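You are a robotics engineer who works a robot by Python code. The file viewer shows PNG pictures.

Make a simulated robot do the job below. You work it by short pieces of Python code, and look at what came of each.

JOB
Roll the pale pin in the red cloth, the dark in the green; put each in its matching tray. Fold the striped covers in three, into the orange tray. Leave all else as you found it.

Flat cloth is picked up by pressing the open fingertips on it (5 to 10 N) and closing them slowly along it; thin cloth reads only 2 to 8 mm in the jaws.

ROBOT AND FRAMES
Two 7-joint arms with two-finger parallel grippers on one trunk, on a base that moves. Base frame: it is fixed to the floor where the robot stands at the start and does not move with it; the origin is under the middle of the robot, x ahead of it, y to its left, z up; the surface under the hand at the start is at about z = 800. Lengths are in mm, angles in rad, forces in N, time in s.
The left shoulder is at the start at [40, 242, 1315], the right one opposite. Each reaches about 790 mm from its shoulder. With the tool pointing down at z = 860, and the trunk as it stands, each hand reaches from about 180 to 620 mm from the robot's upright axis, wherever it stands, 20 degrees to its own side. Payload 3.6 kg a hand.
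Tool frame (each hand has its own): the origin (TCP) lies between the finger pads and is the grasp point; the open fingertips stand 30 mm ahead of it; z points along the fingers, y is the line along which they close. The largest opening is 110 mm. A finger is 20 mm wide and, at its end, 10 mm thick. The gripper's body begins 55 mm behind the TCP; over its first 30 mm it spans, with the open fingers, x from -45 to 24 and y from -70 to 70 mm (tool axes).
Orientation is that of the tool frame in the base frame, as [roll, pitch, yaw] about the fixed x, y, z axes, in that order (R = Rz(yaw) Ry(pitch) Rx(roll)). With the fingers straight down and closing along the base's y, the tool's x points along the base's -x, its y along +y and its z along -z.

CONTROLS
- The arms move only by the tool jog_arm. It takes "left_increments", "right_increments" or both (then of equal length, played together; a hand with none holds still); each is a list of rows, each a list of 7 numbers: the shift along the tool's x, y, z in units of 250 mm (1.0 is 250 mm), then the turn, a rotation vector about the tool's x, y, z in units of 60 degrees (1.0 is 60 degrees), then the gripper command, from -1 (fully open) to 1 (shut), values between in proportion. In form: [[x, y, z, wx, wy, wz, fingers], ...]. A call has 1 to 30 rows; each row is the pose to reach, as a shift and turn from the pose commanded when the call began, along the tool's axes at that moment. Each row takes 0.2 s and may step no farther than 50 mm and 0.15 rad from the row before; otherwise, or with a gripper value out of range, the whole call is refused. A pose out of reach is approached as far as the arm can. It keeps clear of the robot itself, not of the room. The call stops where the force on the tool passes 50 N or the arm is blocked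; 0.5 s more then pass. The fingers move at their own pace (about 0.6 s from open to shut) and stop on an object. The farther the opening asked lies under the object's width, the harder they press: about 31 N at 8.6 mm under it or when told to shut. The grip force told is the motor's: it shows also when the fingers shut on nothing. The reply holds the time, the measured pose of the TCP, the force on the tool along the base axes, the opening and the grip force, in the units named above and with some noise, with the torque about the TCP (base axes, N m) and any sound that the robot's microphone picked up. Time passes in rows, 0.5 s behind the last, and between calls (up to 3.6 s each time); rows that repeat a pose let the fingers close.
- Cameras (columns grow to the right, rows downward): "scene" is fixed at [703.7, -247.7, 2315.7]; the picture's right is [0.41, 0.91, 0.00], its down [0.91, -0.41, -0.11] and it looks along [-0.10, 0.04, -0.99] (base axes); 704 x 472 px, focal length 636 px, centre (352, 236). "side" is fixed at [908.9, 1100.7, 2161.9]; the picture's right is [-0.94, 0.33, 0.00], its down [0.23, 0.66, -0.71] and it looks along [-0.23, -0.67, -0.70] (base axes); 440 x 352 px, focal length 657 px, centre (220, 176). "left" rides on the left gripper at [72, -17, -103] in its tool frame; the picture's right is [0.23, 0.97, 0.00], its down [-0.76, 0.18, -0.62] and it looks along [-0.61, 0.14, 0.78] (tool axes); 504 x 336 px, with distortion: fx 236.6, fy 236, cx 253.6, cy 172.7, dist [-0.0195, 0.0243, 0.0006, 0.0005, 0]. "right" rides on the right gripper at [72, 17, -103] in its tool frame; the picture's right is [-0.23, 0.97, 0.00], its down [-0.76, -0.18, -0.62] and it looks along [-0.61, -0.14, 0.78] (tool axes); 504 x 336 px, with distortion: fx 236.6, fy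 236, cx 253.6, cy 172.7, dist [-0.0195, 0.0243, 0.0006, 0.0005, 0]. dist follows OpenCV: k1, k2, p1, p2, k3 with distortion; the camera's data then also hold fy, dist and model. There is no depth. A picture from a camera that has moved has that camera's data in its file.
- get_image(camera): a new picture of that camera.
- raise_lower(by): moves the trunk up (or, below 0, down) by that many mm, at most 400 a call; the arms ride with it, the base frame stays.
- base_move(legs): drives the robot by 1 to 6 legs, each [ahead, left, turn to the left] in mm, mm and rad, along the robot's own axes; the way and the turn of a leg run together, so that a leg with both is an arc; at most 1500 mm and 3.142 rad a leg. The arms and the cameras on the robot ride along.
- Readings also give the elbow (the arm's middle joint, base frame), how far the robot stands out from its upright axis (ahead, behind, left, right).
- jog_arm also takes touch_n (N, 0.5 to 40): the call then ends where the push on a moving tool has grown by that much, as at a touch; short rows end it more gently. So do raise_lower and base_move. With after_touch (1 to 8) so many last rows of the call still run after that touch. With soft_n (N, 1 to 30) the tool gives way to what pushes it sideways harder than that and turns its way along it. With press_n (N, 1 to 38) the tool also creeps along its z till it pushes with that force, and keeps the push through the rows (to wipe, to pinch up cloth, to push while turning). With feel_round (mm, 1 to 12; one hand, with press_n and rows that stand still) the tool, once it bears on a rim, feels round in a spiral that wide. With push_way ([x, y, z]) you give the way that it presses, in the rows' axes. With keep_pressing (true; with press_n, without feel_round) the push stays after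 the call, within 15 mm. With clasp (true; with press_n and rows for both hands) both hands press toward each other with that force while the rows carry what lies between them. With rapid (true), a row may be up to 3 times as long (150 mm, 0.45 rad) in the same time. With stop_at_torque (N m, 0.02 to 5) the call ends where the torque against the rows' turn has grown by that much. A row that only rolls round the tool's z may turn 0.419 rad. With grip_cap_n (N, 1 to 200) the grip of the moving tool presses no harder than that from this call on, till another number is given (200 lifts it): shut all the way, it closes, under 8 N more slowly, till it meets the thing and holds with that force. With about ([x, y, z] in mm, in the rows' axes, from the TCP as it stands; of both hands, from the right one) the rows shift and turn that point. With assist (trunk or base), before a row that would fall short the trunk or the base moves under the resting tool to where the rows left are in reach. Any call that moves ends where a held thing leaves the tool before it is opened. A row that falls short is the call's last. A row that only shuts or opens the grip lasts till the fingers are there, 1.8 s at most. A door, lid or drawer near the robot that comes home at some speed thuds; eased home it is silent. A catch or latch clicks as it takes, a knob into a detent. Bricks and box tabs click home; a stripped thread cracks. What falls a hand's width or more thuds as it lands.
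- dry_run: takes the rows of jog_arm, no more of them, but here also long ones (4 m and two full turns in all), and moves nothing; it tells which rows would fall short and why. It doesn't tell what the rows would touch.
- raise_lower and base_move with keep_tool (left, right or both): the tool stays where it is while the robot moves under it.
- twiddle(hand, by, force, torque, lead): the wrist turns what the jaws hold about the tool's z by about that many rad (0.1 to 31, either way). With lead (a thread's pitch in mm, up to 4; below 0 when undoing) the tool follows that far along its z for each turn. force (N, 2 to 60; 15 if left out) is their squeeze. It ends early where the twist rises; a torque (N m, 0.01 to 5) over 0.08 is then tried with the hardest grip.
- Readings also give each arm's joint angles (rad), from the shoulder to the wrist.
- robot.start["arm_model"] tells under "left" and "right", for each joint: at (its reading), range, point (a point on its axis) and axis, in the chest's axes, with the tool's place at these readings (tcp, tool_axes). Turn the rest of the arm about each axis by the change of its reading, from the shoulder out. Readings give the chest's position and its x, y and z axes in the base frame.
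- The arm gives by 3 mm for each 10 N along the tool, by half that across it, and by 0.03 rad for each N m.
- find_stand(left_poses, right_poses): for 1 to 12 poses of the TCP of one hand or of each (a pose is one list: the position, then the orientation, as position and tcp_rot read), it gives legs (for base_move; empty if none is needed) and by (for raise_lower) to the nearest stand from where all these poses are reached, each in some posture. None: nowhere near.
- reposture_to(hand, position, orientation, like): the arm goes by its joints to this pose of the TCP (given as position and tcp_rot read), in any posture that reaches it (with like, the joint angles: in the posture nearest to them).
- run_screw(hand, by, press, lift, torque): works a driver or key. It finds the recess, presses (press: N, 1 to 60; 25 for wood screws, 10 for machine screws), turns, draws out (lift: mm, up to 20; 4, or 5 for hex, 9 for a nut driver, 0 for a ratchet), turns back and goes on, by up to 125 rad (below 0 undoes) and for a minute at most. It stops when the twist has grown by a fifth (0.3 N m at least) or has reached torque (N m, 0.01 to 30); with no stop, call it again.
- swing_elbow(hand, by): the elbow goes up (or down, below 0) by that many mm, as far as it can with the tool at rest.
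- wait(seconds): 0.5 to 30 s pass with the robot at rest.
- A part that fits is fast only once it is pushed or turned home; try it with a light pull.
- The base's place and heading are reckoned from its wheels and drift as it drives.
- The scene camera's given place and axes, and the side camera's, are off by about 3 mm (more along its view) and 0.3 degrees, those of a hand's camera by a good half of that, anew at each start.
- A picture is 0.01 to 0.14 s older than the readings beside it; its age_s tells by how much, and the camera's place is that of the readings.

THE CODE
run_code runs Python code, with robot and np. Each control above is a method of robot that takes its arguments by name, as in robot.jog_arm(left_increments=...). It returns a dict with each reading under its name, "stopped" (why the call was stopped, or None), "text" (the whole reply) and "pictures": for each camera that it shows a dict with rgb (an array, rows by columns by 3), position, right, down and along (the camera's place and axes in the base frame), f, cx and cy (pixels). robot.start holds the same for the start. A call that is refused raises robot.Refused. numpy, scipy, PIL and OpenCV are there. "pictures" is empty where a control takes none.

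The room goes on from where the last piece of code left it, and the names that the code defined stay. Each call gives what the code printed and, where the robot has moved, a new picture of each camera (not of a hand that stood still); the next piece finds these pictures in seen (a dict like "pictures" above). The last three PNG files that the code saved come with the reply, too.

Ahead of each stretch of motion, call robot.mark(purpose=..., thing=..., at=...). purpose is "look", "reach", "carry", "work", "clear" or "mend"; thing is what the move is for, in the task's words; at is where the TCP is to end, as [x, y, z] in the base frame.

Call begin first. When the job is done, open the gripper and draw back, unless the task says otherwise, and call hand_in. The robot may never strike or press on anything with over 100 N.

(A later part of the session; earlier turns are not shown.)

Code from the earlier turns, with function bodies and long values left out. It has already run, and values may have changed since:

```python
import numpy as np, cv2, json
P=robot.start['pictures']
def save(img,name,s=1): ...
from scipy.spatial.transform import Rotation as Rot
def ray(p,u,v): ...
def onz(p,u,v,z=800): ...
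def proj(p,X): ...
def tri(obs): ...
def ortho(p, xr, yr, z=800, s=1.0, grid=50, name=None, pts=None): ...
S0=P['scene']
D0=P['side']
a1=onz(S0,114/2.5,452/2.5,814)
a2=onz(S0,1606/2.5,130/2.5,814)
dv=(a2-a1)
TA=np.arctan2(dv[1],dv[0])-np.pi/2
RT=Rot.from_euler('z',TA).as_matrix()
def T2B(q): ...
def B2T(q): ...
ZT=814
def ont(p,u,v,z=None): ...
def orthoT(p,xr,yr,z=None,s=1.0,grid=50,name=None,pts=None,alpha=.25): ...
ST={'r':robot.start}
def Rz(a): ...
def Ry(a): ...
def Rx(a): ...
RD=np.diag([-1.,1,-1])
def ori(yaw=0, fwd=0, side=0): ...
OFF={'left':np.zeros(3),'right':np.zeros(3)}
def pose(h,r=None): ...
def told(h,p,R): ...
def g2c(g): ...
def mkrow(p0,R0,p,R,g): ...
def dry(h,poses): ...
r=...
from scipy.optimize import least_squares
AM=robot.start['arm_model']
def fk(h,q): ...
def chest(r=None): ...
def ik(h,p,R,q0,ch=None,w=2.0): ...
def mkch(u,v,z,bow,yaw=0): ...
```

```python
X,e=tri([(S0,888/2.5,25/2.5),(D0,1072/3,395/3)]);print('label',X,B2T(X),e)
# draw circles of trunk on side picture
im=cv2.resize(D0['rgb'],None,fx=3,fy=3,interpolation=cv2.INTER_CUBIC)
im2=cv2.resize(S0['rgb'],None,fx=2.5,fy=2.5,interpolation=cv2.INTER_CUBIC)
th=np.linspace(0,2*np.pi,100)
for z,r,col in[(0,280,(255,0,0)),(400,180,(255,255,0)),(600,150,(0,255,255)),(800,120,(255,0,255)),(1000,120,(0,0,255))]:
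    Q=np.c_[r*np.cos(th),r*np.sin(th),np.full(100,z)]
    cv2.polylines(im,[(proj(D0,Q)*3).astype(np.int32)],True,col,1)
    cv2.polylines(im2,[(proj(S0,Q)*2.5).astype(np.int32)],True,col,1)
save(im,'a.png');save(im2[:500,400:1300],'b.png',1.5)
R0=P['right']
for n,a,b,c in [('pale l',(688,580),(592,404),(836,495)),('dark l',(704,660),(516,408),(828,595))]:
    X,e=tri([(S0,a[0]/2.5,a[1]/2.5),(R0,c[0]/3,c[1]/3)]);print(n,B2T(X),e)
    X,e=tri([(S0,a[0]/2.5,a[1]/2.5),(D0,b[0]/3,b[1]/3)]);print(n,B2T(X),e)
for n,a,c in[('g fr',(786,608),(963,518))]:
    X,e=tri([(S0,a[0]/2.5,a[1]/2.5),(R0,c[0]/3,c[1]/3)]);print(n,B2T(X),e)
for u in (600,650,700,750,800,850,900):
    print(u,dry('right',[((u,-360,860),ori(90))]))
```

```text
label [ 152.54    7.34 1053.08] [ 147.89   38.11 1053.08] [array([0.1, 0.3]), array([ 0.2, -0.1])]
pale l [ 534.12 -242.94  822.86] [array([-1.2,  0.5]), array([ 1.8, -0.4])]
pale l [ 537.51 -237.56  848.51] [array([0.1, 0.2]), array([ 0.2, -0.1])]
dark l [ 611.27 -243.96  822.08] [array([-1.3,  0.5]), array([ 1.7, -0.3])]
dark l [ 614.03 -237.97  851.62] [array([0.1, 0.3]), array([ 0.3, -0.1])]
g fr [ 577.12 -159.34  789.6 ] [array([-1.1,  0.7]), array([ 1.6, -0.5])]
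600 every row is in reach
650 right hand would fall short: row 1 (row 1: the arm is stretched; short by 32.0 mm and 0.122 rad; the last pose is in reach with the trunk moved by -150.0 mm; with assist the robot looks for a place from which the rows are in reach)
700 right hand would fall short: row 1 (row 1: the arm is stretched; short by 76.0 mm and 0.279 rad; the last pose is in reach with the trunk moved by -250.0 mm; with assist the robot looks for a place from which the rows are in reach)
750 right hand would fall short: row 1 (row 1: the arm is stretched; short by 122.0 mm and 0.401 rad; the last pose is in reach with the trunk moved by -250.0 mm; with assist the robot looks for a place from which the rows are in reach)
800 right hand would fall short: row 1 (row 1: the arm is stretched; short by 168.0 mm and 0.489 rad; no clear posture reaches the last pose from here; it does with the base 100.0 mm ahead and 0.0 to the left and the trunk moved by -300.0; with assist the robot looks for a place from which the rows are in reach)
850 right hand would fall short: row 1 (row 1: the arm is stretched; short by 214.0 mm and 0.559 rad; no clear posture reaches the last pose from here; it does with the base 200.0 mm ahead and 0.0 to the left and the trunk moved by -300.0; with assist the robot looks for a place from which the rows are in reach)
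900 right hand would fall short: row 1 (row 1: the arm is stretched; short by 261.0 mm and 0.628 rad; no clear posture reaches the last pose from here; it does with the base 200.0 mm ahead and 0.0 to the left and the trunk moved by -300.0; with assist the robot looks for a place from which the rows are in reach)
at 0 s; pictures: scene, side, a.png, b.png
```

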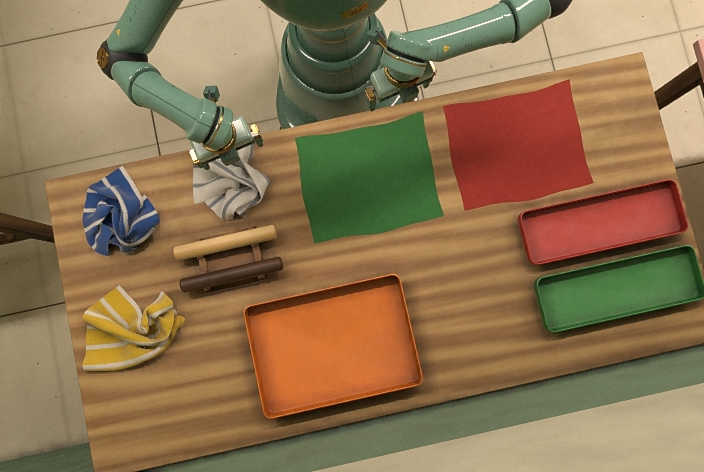

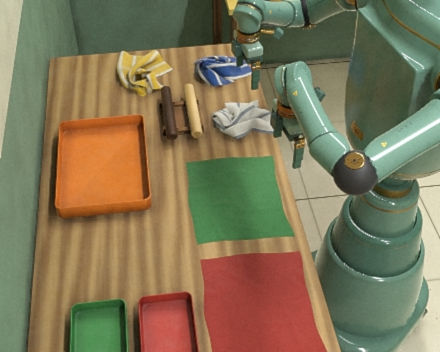

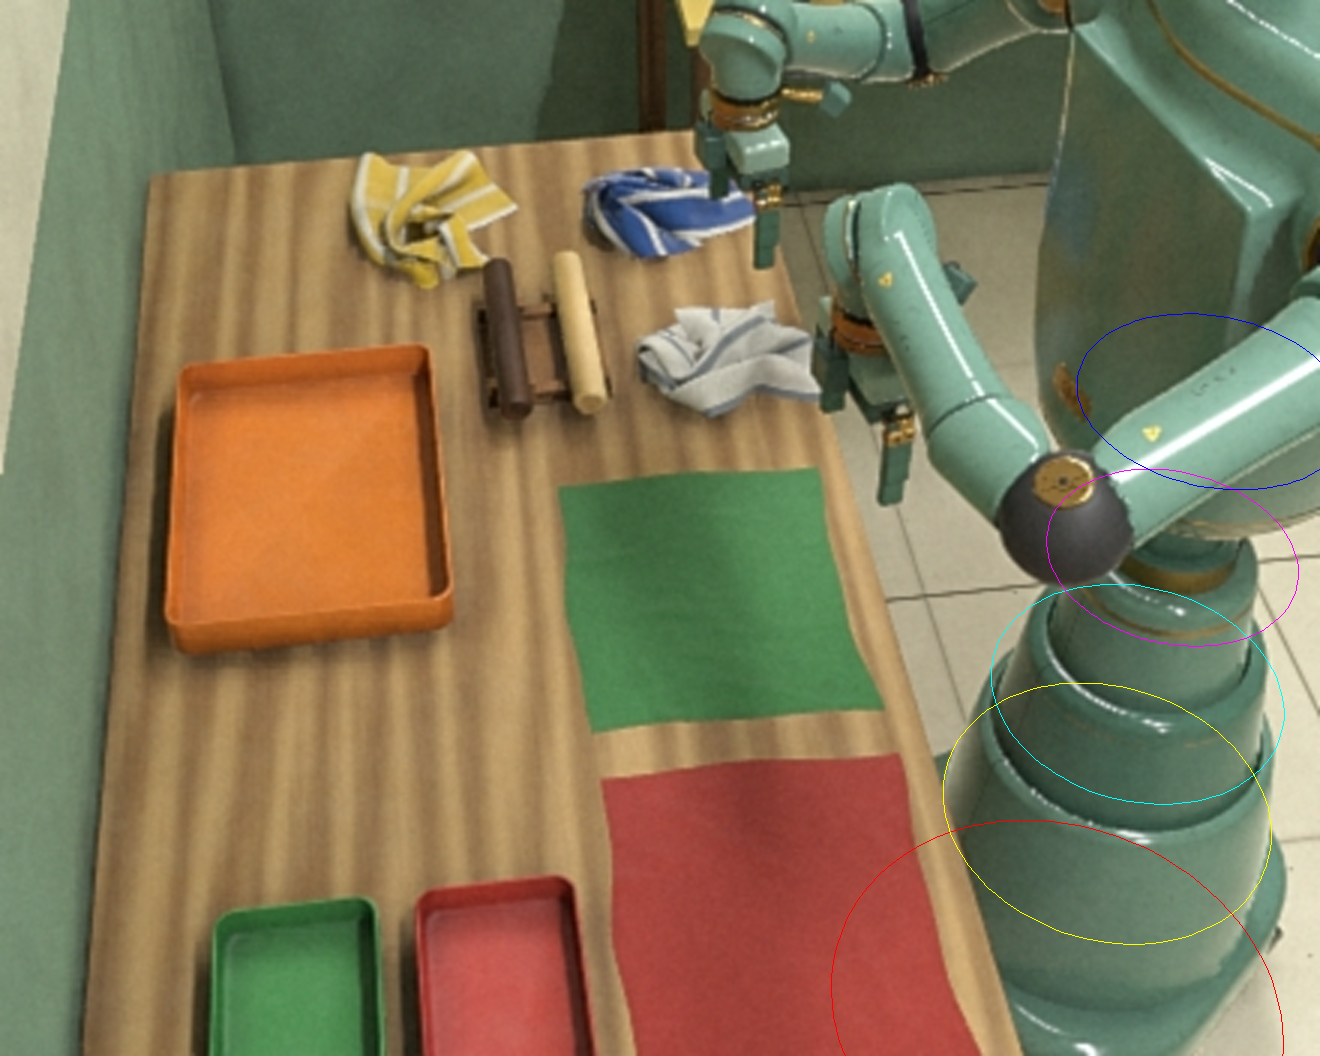

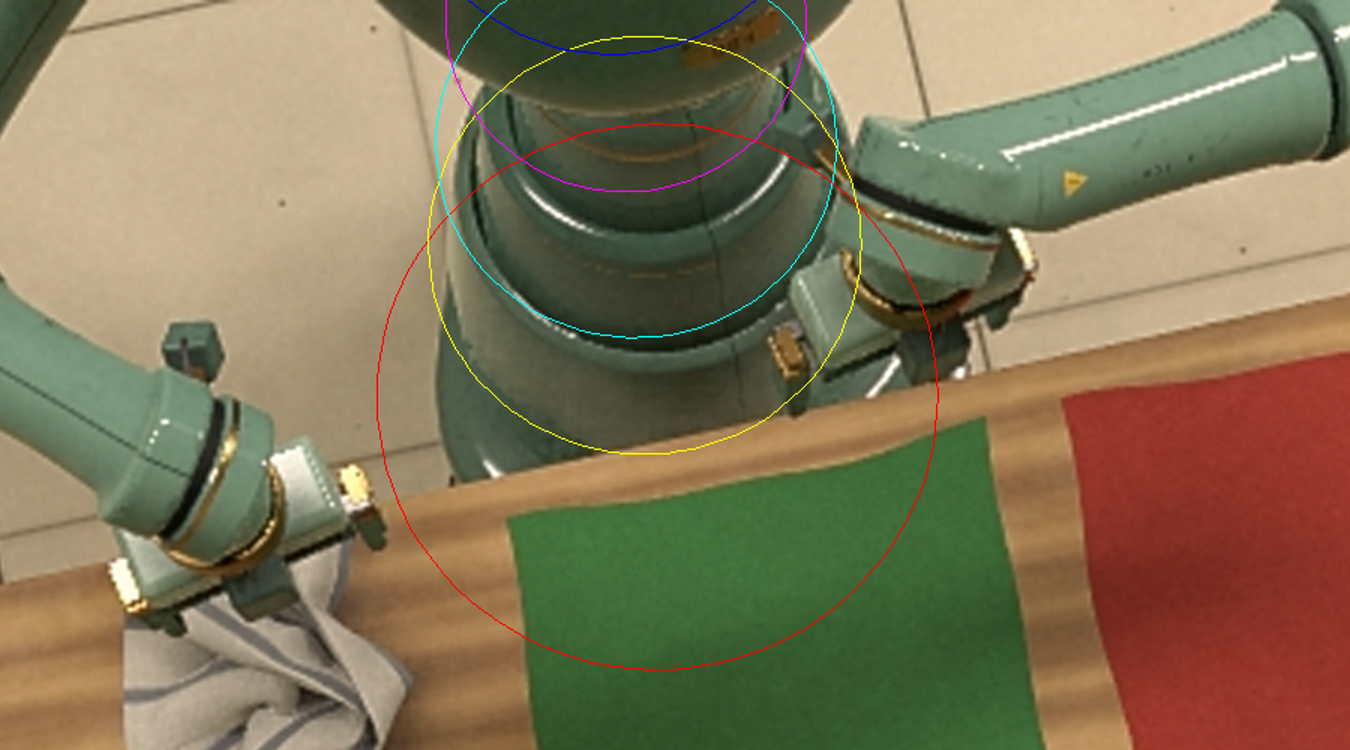

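```python
save(P['left']['rgb'],'l.png',3)
def mask_col(img,kind):
    f=cv2.GaussianBlur(img.astype(np.float32),(0,0),0.7);r,g,b=f[...,0],f[...,1],f[...,2];s=r+g+b+1
    if kind=='green': return (g-r)/s
    if kind=='red': return (r-2*g+b)/s
def corner(img,kind,uv,rad=14,s=8):
    # fit two edge lines near uv; pixel centres at +0.5
    m=mask_col(img,kind);u0,v0=int(uv[0]),int(uv[1])
    x0,y0=max(u0-rad,0),max(v0-rad,0)
    sub=m[y0:v0+rad,x0:u0+rad];sub=cv2.resize(sub,None,fx=s,fy=s,interpolation=cv2.INTER_CUBIC)
    th=(np.percentile(sub,92)+np.percentile(sub,35))/2
    cs,_=cv2.findContours((sub>th).astype(np.uint8),cv2.RETR_EXTERNAL,cv2.CHAIN_APPROX_NONE)
    g=np.array([uv[0]-x0,uv[1]-y0])*s
    c=min((c[:,0] for c in cs if len(c)>100),key=lambda c:np.min(np.linalg.norm(c-g,axis=1)))
    i=np.argmin(np.linalg.norm(c-g,axis=1));c=np.roll(c,-i,0).astype(float)
    L=[]
    for seg in(c[2*s:8*s],c[-8*s:-2*s]):
        mu=seg.mean(0);d=np.linalg.svd(seg-mu)[2][0];L.append((mu,d))
    t=np.linalg.solve(np.c_[L[0][1],-L[1][1]],L[1][0]-L[0][0]);q=L[0][0]+t[0]*L[0][1]
    return (q+.5)/s+[x0,y0]
pts0={'gnr':('green',(284.5,-208.3)),'gnl':('green',(349.3,99.6)),'gfl':('green',(600.6,38.8)),'gfr':('green',(536.1,-269.7)),'rnr':('red',(356.5,151.4)),'rfr':('red',(610.3,90))}
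OBS=[]
for n,(k,xy) in pts0.items():
    for c in('scene','side'):
        uv=proj(P[c],[*xy,815]);q=corner(P[c]['rgb'],k,uv);OBS.append((c,n,q));print(c,n,uv,q)
for c,n,k,uv in[('scene','rnl','red',(1424/2.5,199/2.5)),('scene','rfl','red',(1484/2.5,456/2.5)),('left','gnl','green',(310,65)),('left','gfl','green',(238,183)),('left','rnr','red',(342,79)),('left','rnl','red',(479,153)),('left','rfr','red',(262,190)),('left','gfr','green',(67,126)),('right','gfr','green',(321,172.6))]:
    q=corner(P[c]['rgb'],k,uv);OBS.append((c,n,q));print(c,n,uv,q,onz(P[c],*q,800))
```

```text
scene gnr [295.67 138.47] [295.47 138.32]
side gnr [272.79 156.64] [272.88 156.12]
scene gnl [422.81 111.41] [422.33 111.57]
side gnl [294.56 236.62] [294.98 236.25]
scene gfl [444.05 215.33] [443.6  215.33]
side gfl [197.79 244.01] [197.62 244.13]
scene gfr [314.53 243.6 ] [314.42 243.28]
side gfr [186.64 162.35] [186.12 162.95]
scene rnr [443.44 105.53] [442.87 106.35]
side rnr [300.08 251.74] [299.79 251.07]
scene rfr [465.25 210.28] [464.94 210.45]
side rfr [200.29 259.53] [200.42 259.89]
scene rnl (569.6, 79.6) [568.86  79.85] [420.59 464.53 800.  ]
scene rfl (593.6, 182.4) [593.13 182.68] [675.07 404.25 800.  ]
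left gnl (310, 65) [311.05  64.69] [344.21  92.55 800.  ]
left gfl (238, 183) [237.41 184.69] [597.91  32.91 800.  ]
left rnr (342, 79) [340.39  78.21] [351.9  142.92 800.  ]
left rnl (479, 153) [480.   152.49] [416.47 456.44 800.  ]
left rfr (262, 190) [260.61 192.05] [607.22  84.75 800.  ]
left gfr (67, 126) [ 66.59 126.17] [ 532.93 -276.33  800.  ]
right gfr (321, 172.6) [320.53 172.34] [ 523.72 -278.74  800.  ]
at 0 s; pictures: l.png
```

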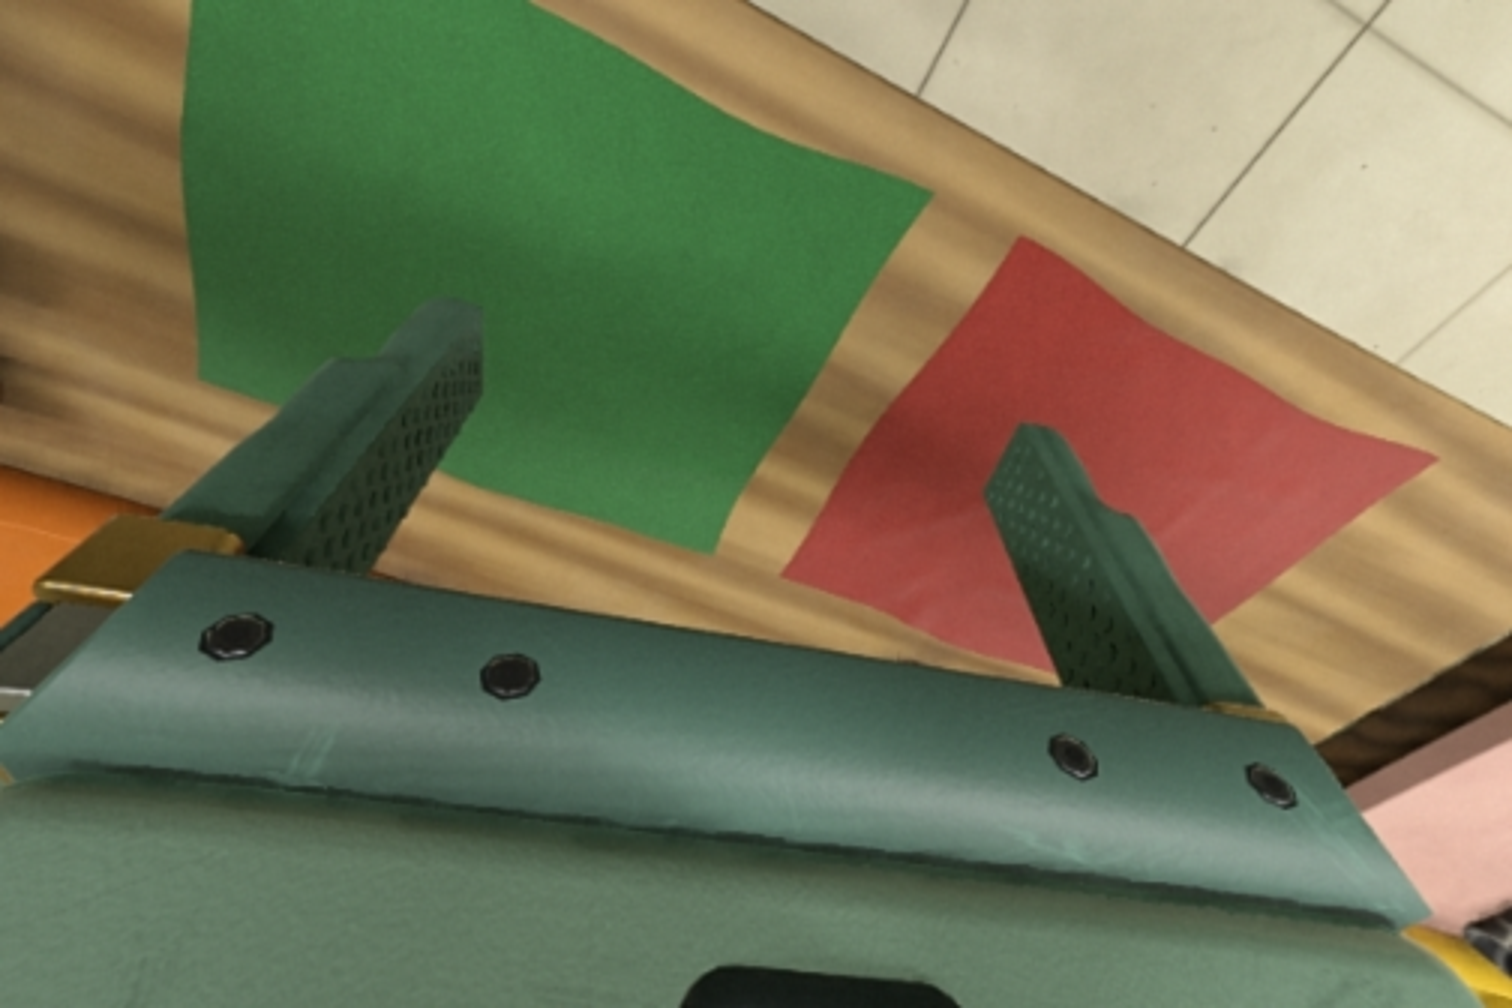

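```python
def adj(p,x):
    q=dict(p);R=Rot.from_rotvec(x[3:6]).as_matrix()
    q['position']=np.array(p['position'])+x[:3]
    for k in('right','down','along'): q[k]=R@np.array(p[k])
    return q
cams=['scene','side','left','right']
extra=[('scene','pl',(688/2.5,580/2.5)),('side','pl',(592/3,404/3)),('right','pl',(836/3,495/3)),('scene','dl',(704/2.5,660/2.5)),('side','dl',(516/3,408/3)),('right','dl',(828/3,595/3)),
('scene','gc',(486/2.5,510/2.5)),('right','gc',(465/3,282/3)),('scene','yc',(298/2.5,713/2.5)),('right','yc',(194/3,537/3)),('side','yc',(518/3,208/3))]
O=OBS+[(c,n,np.array(q)) for c,n,q in extra]
names=sorted({n for c,n,q in O if n!='rfl'});O=[o for o in O if o[1]!='rfl']
X0=np.array([onz(P['scene'],*[q for c,m,q in O if m==n and c=='scene'][0],800) for n in names])
def f(x):
    cs={c:adj(P[c],x[6*i:6*i+6]) for i,c in enumerate(cams)};zt=x[24];X=x[25:].reshape(-1,3);r=[]
    for c,n,q in O: r+=list((proj(cs[c],X[names.index(n)])-q)/(0.5 if len(n)==3 else 1.0))
    for i,c in enumerate(cams):
        r+=list(x[6*i:6*i+3]/(4 if i<2 else 3))+list(x[6*i+3:6*i+6]/(0.005 if i<2 else 0.007))
    for j,n in enumerate(names):
        if len(n)==3: r.append((X[j,2]-zt)/.5)
    r.append((zt-801)/5)
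    return np.array(r)
s=least_squares(f,np.r_[np.zeros(24),800,X0.ravel()],x_scale='jac')
print(s.x[:24].reshape(4,6)*[1,1,1,57.3,57.3,57.3],s.x[24],s.cost)
for n,X in zip(names,s.x[25:].reshape(-1,3)): print(n,B2T(X))
CAL={'scene':s.x[:6],'side':s.x[6:12]}
ZT=801
def cam(c,p=None):
    p=p or seen[c]
    return adj(p,CAL[c]) if c in CAL else p
S=cam('scene',S0);D=cam('side',D0)
print(ont(S,114/2.5,452/2.5),ont(S,1606/2.5,130/2.5))
for n,a,b in [('pale l',(688,580),(592,404)),('dark l',(704,660),(516,408)),('pale r',(437,634),(566,256)),('dark r',(453,714),(497,264)),('or nl',(997,690),(448,592)),('or nr',(615,770),(427,348)),('or fl',(1052,957),(170,618)),('or fr',(669,1040),(183,369)),('red nr',(1301,537),(571,881)),('red fr',(1331,656),(419,894)),('grn nr',(1340,702),(375,902)),('grn fr',(1376,825),(216,916))]:
    print(n,B2T(tri([(S,a[0]/2.5,a[1]/2.5),(D,b[0]/3,b[1]/3)])[0]))
orthoT(S,(480,680),(-520,-200),z=838,s=4,grid=20,name='a.png')
orthoT(P['right'],(480,680),(-520,-200),z=838,s=4,grid=20,name='b.png')
orthoT(D,(480,680),(-520,-200),z=838,s=4,grid=20,name='c.png');
```

```text
[[-0.19 -2.27  0.48 -0.19  0.05  0.24]
 [-0.23  0.25 -2.    0.09 -0.08 -0.15]
 [-1.21  1.75 -0.08 -0.18  0.12 -0.13]
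 [ 1.45 -0.61  1.96  0.09 -0.33 -0.09]] 798.1477153980676 5.156600990403493
dl [ 611.07 -248.09  831.56]
gc [ 423.81 -426.16  804.6 ]
gfl [577.71 153.21 798.21]
gfr [ 577.43 -164.33  798.02]
gnl [316.44 160.92 798.19]
gnr [ 315.22 -156.61  798.17]
pl [ 534.44 -246.73  831.74]
rfr [576.61 206.13 798.14]
rnl [314.48 531.29 798.17]
rnr [314.1  212.27 798.12]
yc [ 577.99 -636.78  805.13]
[ 290.27 -769.    801.  ] [285.64 724.46 801.  ]
pale l [ 534.61 -247.49  831.96]
dark l [ 611.96 -247.52  835.73]
pale r [ 536.48 -484.65  842.49]
dark r [ 612.51 -484.55  839.43]
or nl [696.28  12.03 848.34]
or nr [ 695.49 -347.35  842.08]
or fl [945.06   7.88 845.63]
or fr [ 945.35 -346.79  842.36]
red nr [616.   326.47 824.72]
red fr [735.19 325.7  829.57]
grn nr [774.92 324.87 823.95]
grn fr [895.91 327.62 833.08]
at 0 s; pictures: a.png, b.png, c.png
```

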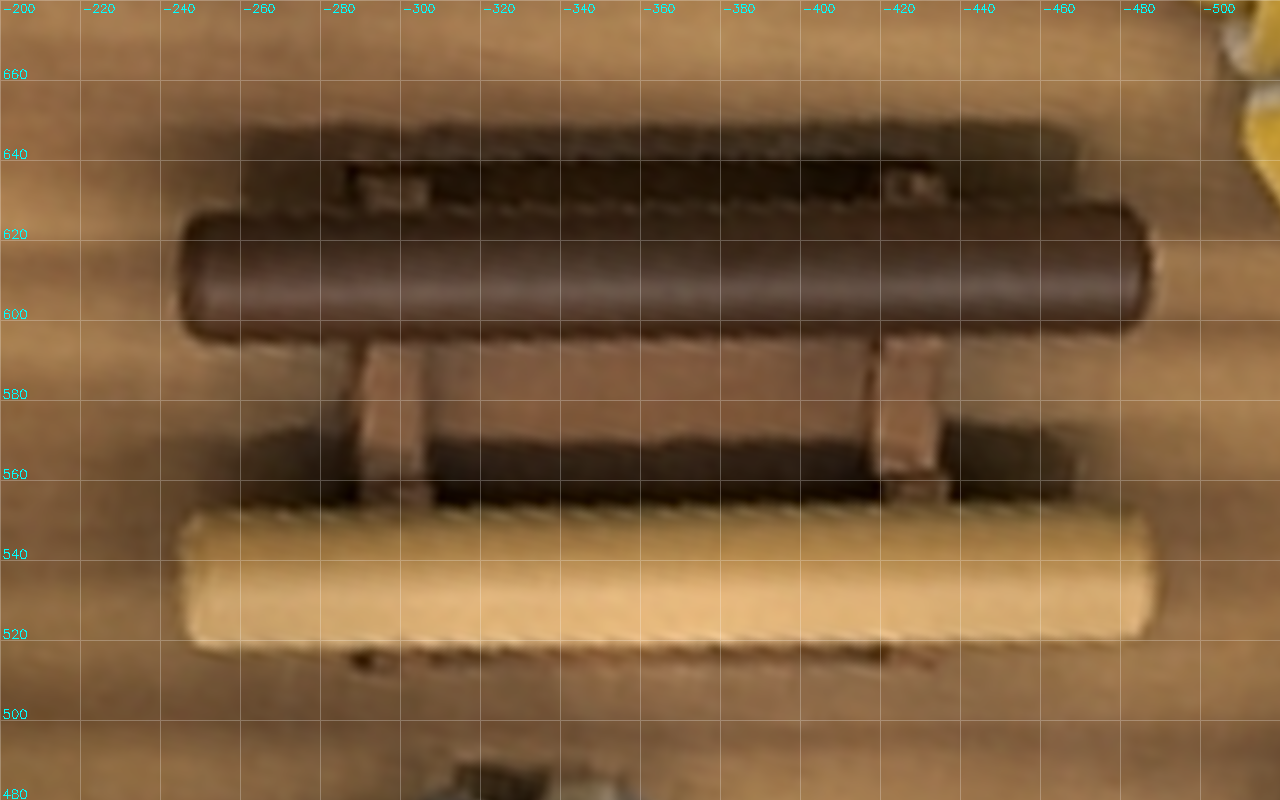

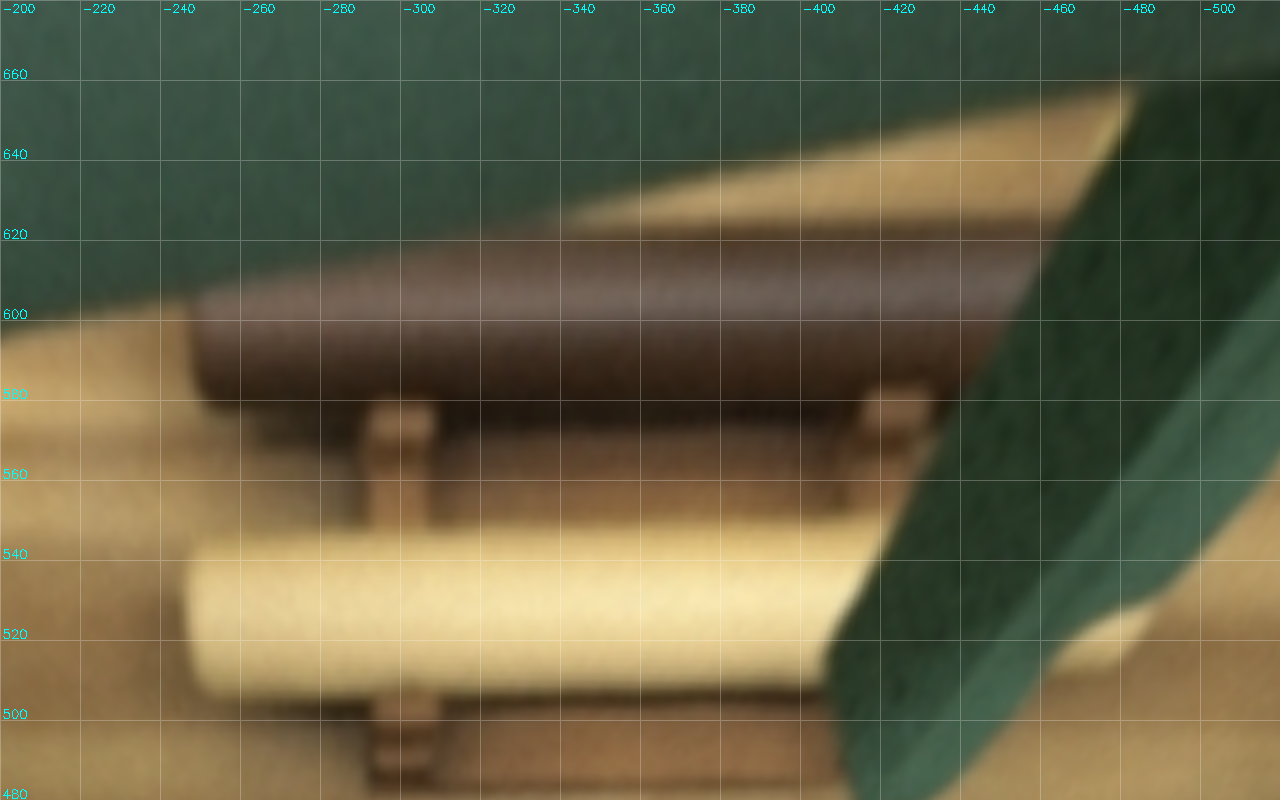

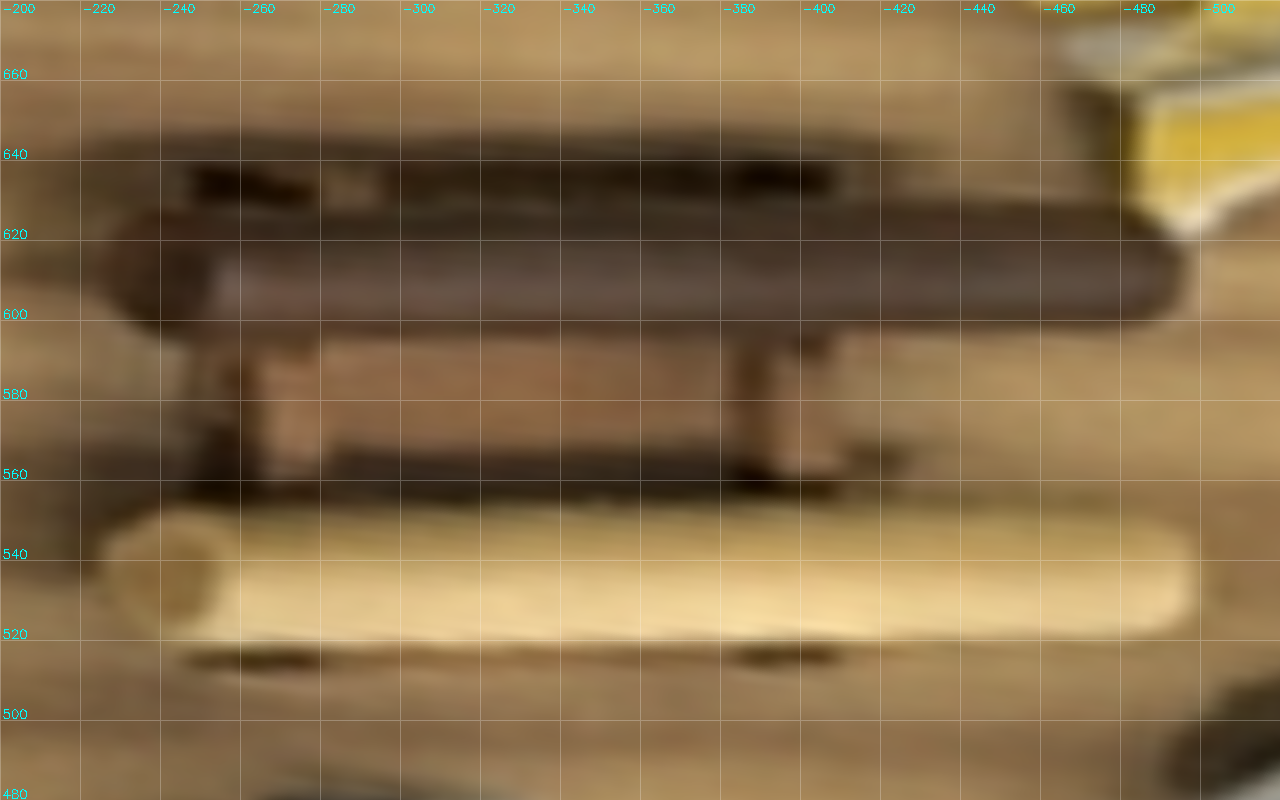

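```python
from scipy.interpolate import PchipInterpolator
ZT=799
GAP={'left':110,'right':110}
LOG=[]
def brief(r):
    s='t=%.1f stop=%s'%(r['time'],r['stopped'])
    for h in('left','right'):
        if h+'_position' in r:
            p,R=pose(h,r)
            s+='\n %s p=%s z=%s yaw=%.1f F=%s gap=%.1f grip=%.1f q=%s'%(h,np.round(p,1),np.round(R[:,2],2),np.degrees(np.arctan2(-R[0,1],R[1,1])),np.round(B2T(r[h+'_ft_force']),1),r[h+'_finger_gap'],r[h+'_grip_force'],np.round(r[h+'_joint angles'],2))
    known=('time','left_','right_','trunk travel','robot x','stands out','chest')
    ex=[l for l in r['text'].split('\n') if not l.startswith(known)]
    if ex: s+='\n '+' | '.join(ex)
    print(s)
def upd(r,show=True):
    d=dict(ST['r']);d.update(r);ST['r']=d;LOG.append({k:v for k,v in r.items() if k!='pictures'})
    if show: brief(d)
    return d
def K(p=None,R=None,g=None): return (p,R,g)
def sample(keys,v=200,w=0.6,ease=True,vs=None):
    """keys: {hand:[(p,R,g),...]} same length; v mm/s (or vs per segment). returns {hand:[(p,R,g)]} per row"""
    full={}
    for h,ks in keys.items():
        p,R=pose(h);g=GAP[h];L=[(p,R,g)]
        for a,b,c in ks:
            p=p if a is None else np.asarray(a,float);R=R if b is None else b;g=g if c is None else c;L.append((p,R,g))
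        full[h]=L
    n=len(next(iter(full.values())));T=[0]
    for i in range(1,n):
        vi=vs[i-1] if vs is not None else v
        T.append(T[-1]+max(max(np.linalg.norm(L[i][0]-L[i-1][0])/vi,Rot.from_matrix(L[i-1][1].T@L[i][1]).magnitude()/w,abs(L[i][2]-L[i-1][2])/200,0.02) for L in full.values()))
    T=np.array(T);N=max(1,int(np.ceil(T[-1]/0.2)))
    while True:
        wts=np.ones(N+(1 if ease and N>=3 else 0))
        if ease and N>=3: wts[0]=wts[-1]=.5
        ts=np.cumsum(wts)/wts.sum()*T[-1];out={};ok=True
        for h,L in full.items():
            ps=PchipInterpolator(T,np.array([l[0] for l in L]))(ts);gs=np.interp(ts,T,[l[2] for l in L]);Rs=[]
            for t in ts:
                i=min(np.searchsorted(T,t-1e-9)-1,n-2);i=max(i,0);a=(t-T[i])/(T[i+1]-T[i])
                Rs.append(L[i][1]@Rot.from_rotvec(a*Rot.from_matrix(L[i][1].T@L[i+1][1]).as_rotvec()).as_matrix())
            out[h]=list(zip(ps,Rs,gs));prev=L[0]
            for o in out[h]:
                if np.linalg.norm(o[0]-prev[0])>49 or Rot.from_matrix(prev[1].T@o[1]).magnitude()>.147: ok=False
                prev=o
        if ok: return out
        N+=1
def rows_of(seq):
    kw={}
    for h,L in seq.items():
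        p0,R0=pose(h);kw[h+'_increments']=[mkrow(p0,R0,*l) for l in L]
    return kw
def play(seq,dryrun=False,show=True,**opt):
    n=len(next(iter(seq.values())))
    if dryrun:
        idx=np.unique(np.linspace(0,n-1,min(n,30)).astype(int))
        t=robot.dry_run(**rows_of({h:[L[i] for i in idx] for h,L in seq.items()}))['text'];print(n,'rows:',t);return t
    m=int(np.ceil(n/30));c=int(np.ceil(n/m))
    for i in range(0,n,c):
        part={h:L[i:i+c] for h,L in seq.items()}
        r=robot.jog_arm(**rows_of(part),**opt)
        for h in part: GAP[h]=part[h][-1][2]
        upd(r,show and (i+c>=n or r['stopped'] is not None))
        if r['stopped']: break
    return r
def go(left=None,right=None,v=200,w=0.6,vs=None,dryrun=False,check=True,ease=True,show=True,**opt):
    keys={h:k for h,k in(('left',left),('right',right)) if k is not None}
    seq=sample(keys,v,w,ease,vs)
    if dryrun: return play(seq,True)
    if check:
        n=len(next(iter(seq.values())));idx=np.unique(np.linspace(0,n-1,min(n,30)).astype(int))
        t=robot.dry_run(**rows_of({h:[L[i] for i in idx] for h,L in seq.items()}))['text']
        if 'short' in t: raise RuntimeError(t)
    return play(seq,show=show,**opt)
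def mark(purpose,thing,at): robot.mark(purpose=purpose,thing=thing,at=[float(x) for x in T2B(at)])
mark('reach','pale pin',(536,-366,857))
r=go(right=[K((530,-364,950),ori(88),62),K((535,-366,905),ori(90.4),62)])
orthoT(r['pictures']['right'],(460,680),(-520,-200),z=835,s=4,grid=20,name='b.png');
```

```text
t=4.2 stop=None
 left p=[ 339.5   77.1 1063. ] z=[-0.    0.01 -1.  ] yaw=12.0 F=[ 0.1 -0.3  0.2] gap=109.9 grip=0.1 q=[ 1.31  0.26 -1.45  1.92  2.02 -2.12  2.36]
 right p=[ 535.1 -366.5  905.8] z=[ 0. -0. -1.] yaw=90.4 F=[0.3 0.1 0.1] gap=62.9 grip=0.1 q=[0.45 0.42 0.19 1.29 2.67 2.21 0.69]
 right joints allow a turn about the tool's z of: [2.793, -3.84]
Traceback (most recent call last):
  File "code9", line 79, in <module>
    orthoT(r['pictures']['right'],(460,680),(-520,-200),z=835,s=4,grid=20,name='b.png');
           ~~~~~~~~~~~~~^^^^^^^^^
KeyError: 'right'
at 4 s; pictures: scene, right, side
```

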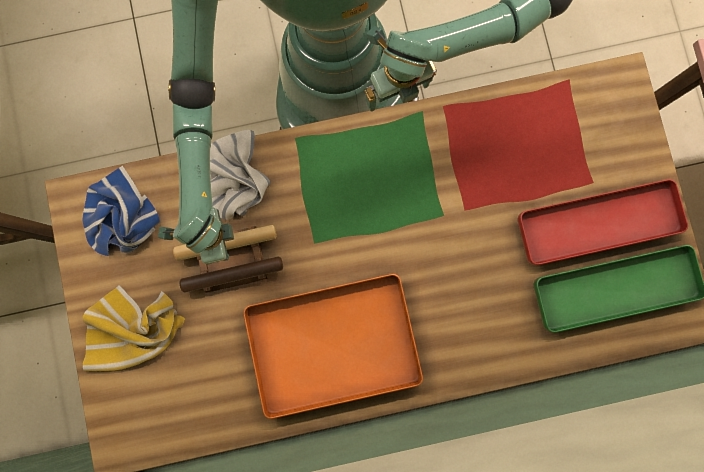

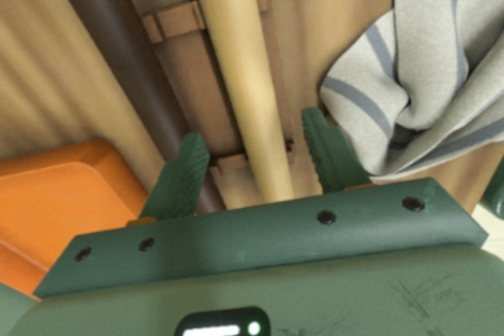

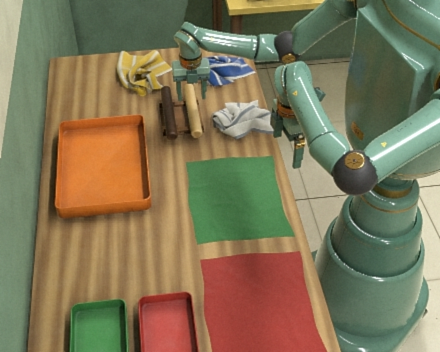

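```python
def pic(c):
    r=robot.get_image(camera=c);p=r['pictures'][c]
    if c in CAL: return adj(p,CAL[c])
    p=dict(p);p['position']=np.array(p['position'])-T2B(OFF[c]);return p
pr=pic('right')
orthoT(pr,(460,680),(-520,-200),z=835,s=4,grid=20,name='b.png');
S1=pic('scene');orthoT(S1,(260,800),(-800,-170),z=805,s=2.2,grid=50,name='a.png');
```

```text
at 4 s; pictures: b.png, a.png
```

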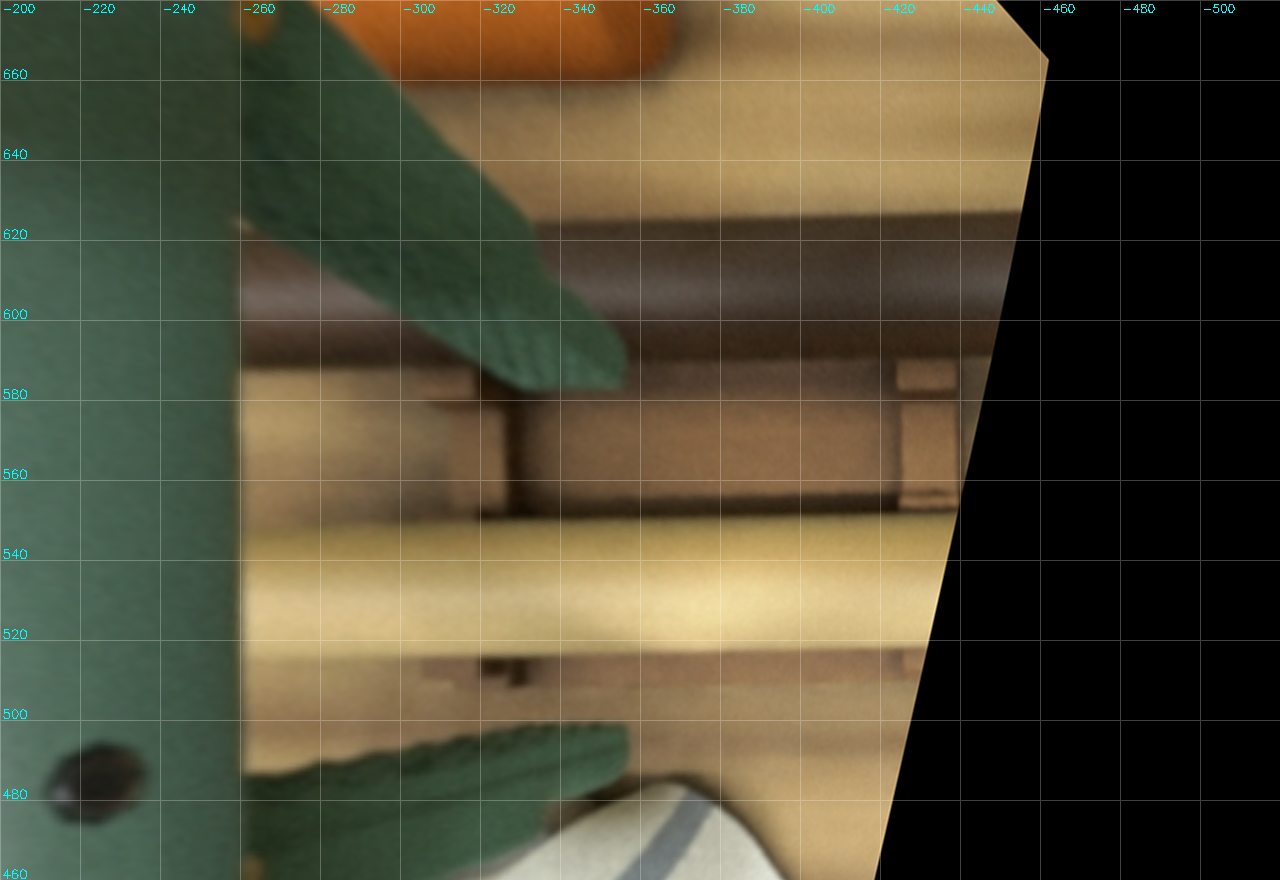

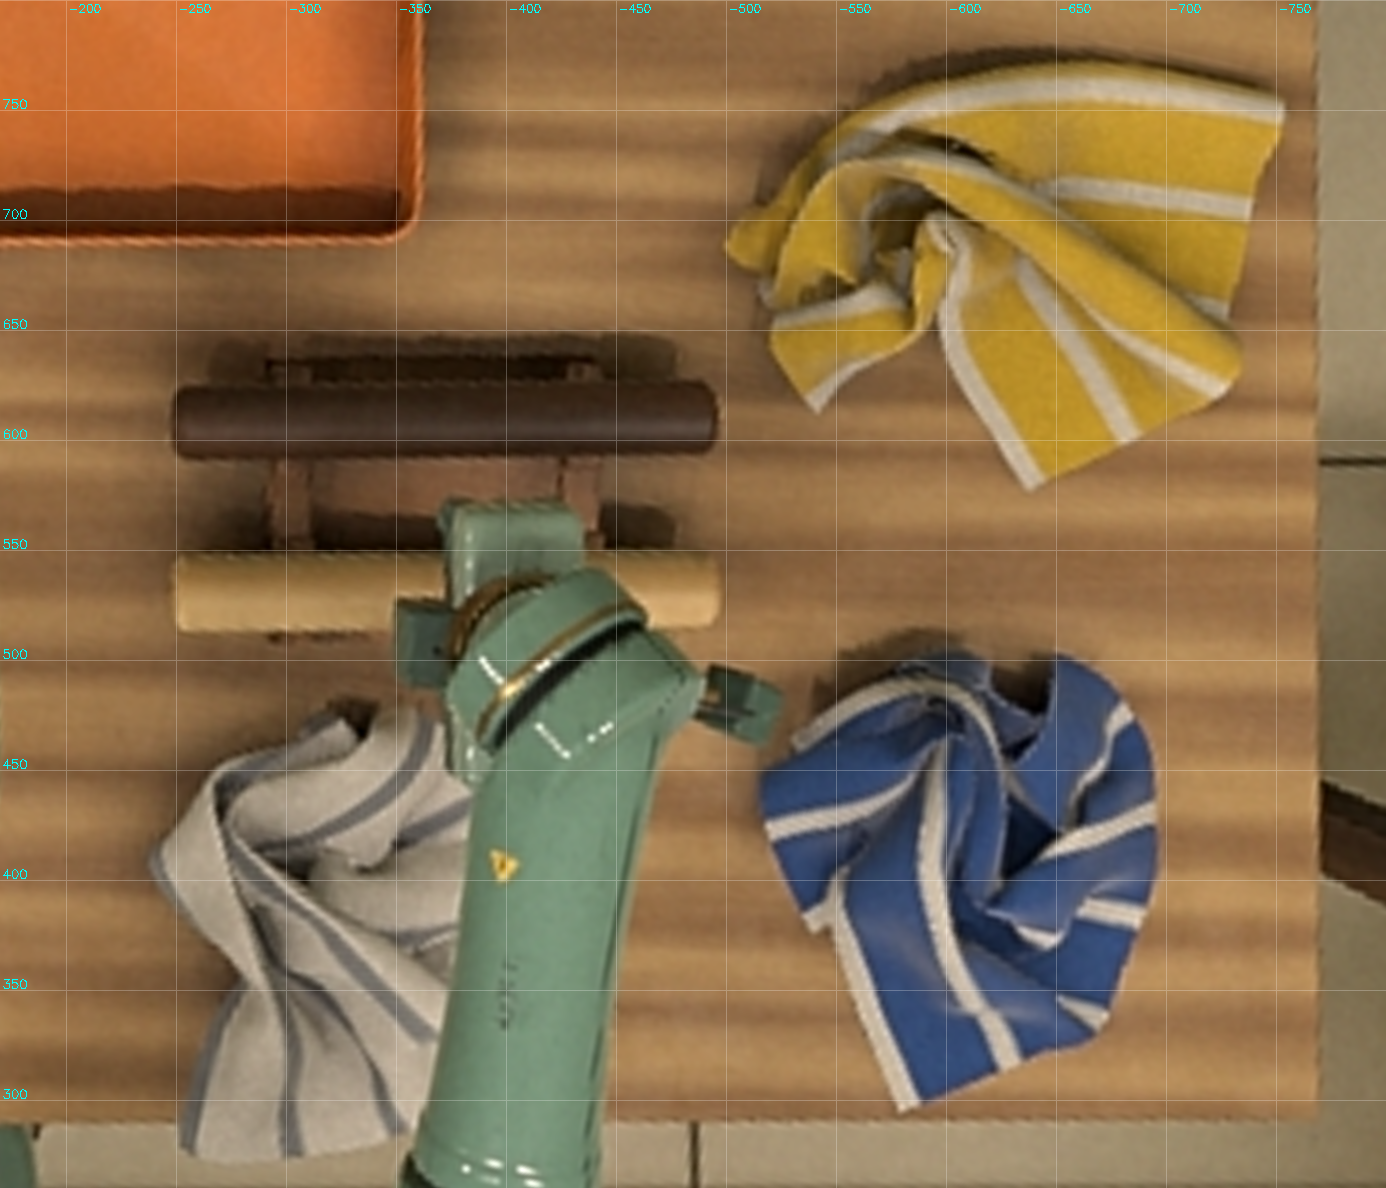

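```python
def grip(left=None,right=None,n=1,**opt):
    seq={}
    for h,g in(('left',left),('right',right)):
        if g is not None:
            p,R=pose(h);seq[h]=[(p,R,float(x)) for x in np.linspace(GAP[h],g,n+1)[1:]]
    return play(seq,**opt)
seq=sample({'right':[K((534,-366,853),ori(90.8),60)]},v=110)
seq['right'].append((seq['right'][-1][0],seq['right'][-1][1],18))
r=play(seq)
```

```text
t=5.8 stop=None
 left p=[ 339.5   77.  1062.9] z=[-0.    0.01 -1.  ] yaw=12.0 F=[-0.1 -0.4  0.3] gap=109.9 grip=0.1 q=[ 1.31  0.26 -1.45  1.92  2.02 -2.12  2.36]
 right p=[ 534.4 -365.9  853.3] z=[-0.  0. -1.] yaw=90.9 F=[-0.4  0.1  0.3] gap=32.9 grip=30.6 q=[0.5  0.25 0.42 1.12 2.51 1.99 0.62]
 right joints allow a turn about the tool's z of: [2.618, -3.84]
at 6 s; pictures: scene, right, side
```

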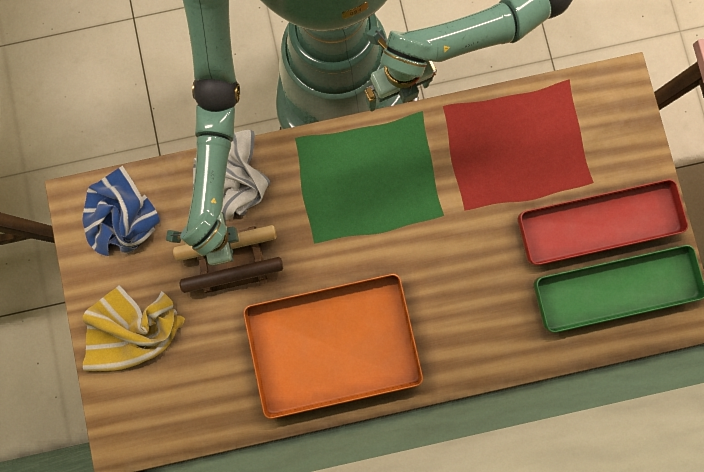

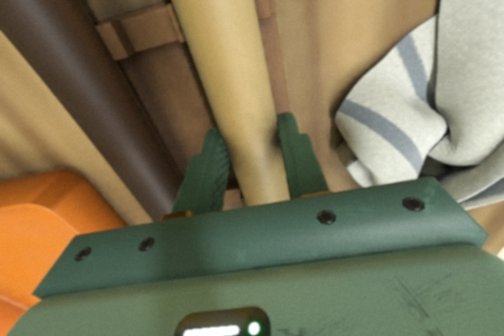

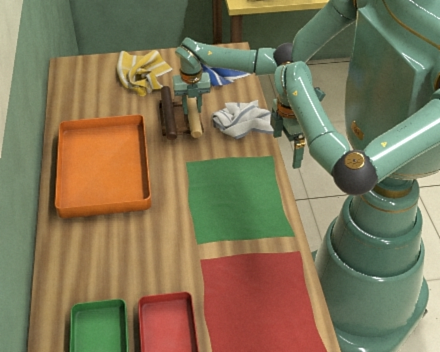

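```python
def basepose(r=None):
    r=r or ST['r'];x,y,h=r['robot x, y, heading']
    C=np.array(r['chest axes']);hd=np.arctan2(-C[1][0],C[1][1])
    return B2T([x,y,0]),hd-TA
def rel(p,R=None):
    b,hd=basepose();q=b+Rz(hd)@np.asarray(p,float)
    return q if R is None else (q,Rz(hd)@R)
def drive(u,v,yaw=0,**opt):
    b,hd=basepose();d=Rz(-hd)@(np.array([u,v,0])-b);th=np.radians(yaw)-hd
    if abs(th)>1e-4:
        A=np.array([[np.sin(th),-(1-np.cos(th))],[1-np.cos(th),np.sin(th)]])/th
        d=np.linalg.solve(A,d[:2])
    r=robot.base_move(legs=[[float(d[0]),float(d[1]),float(th)]],**opt);upd(r);print('base',basepose(),r['chest position'],r['stands out']);return r
def trunk(by,**opt):
    r=robot.raise_lower(by=by,**opt);upd(r);print('chest',chest()[0],np.degrees(np.arcsin(-chest()[1][2,0])),r['trunk travel left (down, up)']);return r
print(basepose())
kr=[K((532,-362,915),ori(90.8)),K((480,-230,990),ori(94)),K(*rel((375,-10,1005),ori(90)))]
kl=[K(rel((335,60,1060)),None,100),K(rel((310,170,1045)),None,70),K(*rel((290,225,1030),ori(0)),45)]
go(left=kl,right=kr,v=220,dryrun=True)
q=np.array(ST['r']['right_joint angles'])
for p,z in[((480,-230,990),1316),((375,-10,1005),1316),((375,0,840),1196)]:
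    q,e=ik('right',p,ori(90),q,mkch(20,0,z,3.3));print(q,e)
```

```text
(array([-0.54,  1.11,  0.  ]), np.float64(0.20412703482681915))
15 rows: every row is in reach
[ 0.63  0.29 -0.36  1.6   2.44  2.74  0.78] 0.04518657072354152
[ 0.73  0.08 -0.93  1.77  2.51  2.85  1.42] 0.04508531819653158
[ 0.59  0.01 -0.87  1.68  2.47  2.65  1.45] 0.010278185021292779
at 6 s; pictures: scene, side
```

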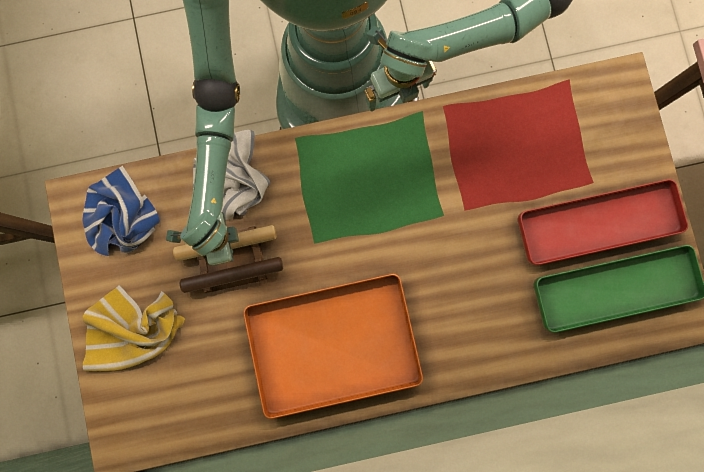

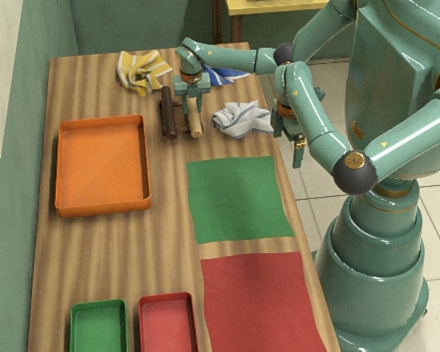

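```python
mark('carry','pale pin',(420,372,845))
r=go(left=kl,right=kr,v=220)
r=drive(45,372,0)
if not r['stopped']: r=trunk(-120)
```

```text
t=9.3 stop=None
 left p=[ 238.3  280.5 1030. ] z=[ 0.  0. -1.] yaw=11.7 F=[-0.4  0.2  0.4] gap=45.1 grip=0.0 q=[ 1.04  1.05 -1.33  2.42  1.81 -1.96  1.96]
 right p=[ 368.    68.2 1004.9] z=[ 0. -0. -1.] yaw=101.6 F=[ 0.  -0.2 -1.4] gap=32.9 grip=30.7 q=[ 0.72  0.07 -0.94  1.77  2.49  2.86  1.41]
 left joints allow a turn about the tool's z of: [5.236, -1.047] | right joints allow a turn about the tool's z of: [1.571, -4.712]
t=11.9 stop=None
 left p=[ 336.   588.4 1030.2] z=[ 0. -0. -1.] yaw=-0.2 F=[-0.  -0.3  0.7] gap=45.1 grip=0.1 q=[ 1.04  1.06 -1.33  2.42  1.82 -1.95  1.96]
 right p=[ 420.1  353.5 1005.2] z=[ 0. -0. -1.] yaw=89.8 F=[-0.2 -0.5 -1.4] gap=32.9 grip=30.5 q=[ 0.72  0.08 -0.94  1.78  2.49  2.86  1.41]
base (array([ 46.67, 365.55,   0.  ]), np.float64(-0.0037605991621322)) [138.4, 342.2, 1316.9] [430.0, 280.0, 570.0, 310.0]
t=13.9 stop=None
 left p=[337.5 588.9 909.6] z=[-0. -0. -1.] yaw=-0.2 F=[-0.1  0.1  0.4] gap=45.1 grip=0.1 q=[ 1.23  1.1  -1.49  2.51  1.76 -1.87  2.01]
 right p=[420.2 353.9 886. ] z=[ 0.01 -0.   -1.  ] yaw=89.7 F=[-0.3  0.3 -1.4] gap=32.9 grip=31.4 q=[ 0.81  0.12 -1.02  1.88  2.56  2.86  1.54]
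chest [  95.65  363.74 1197.3 ] 7.926346465420047 [-310.0, 453.0]
at 14 s; pictures: scene, right, left, side
```

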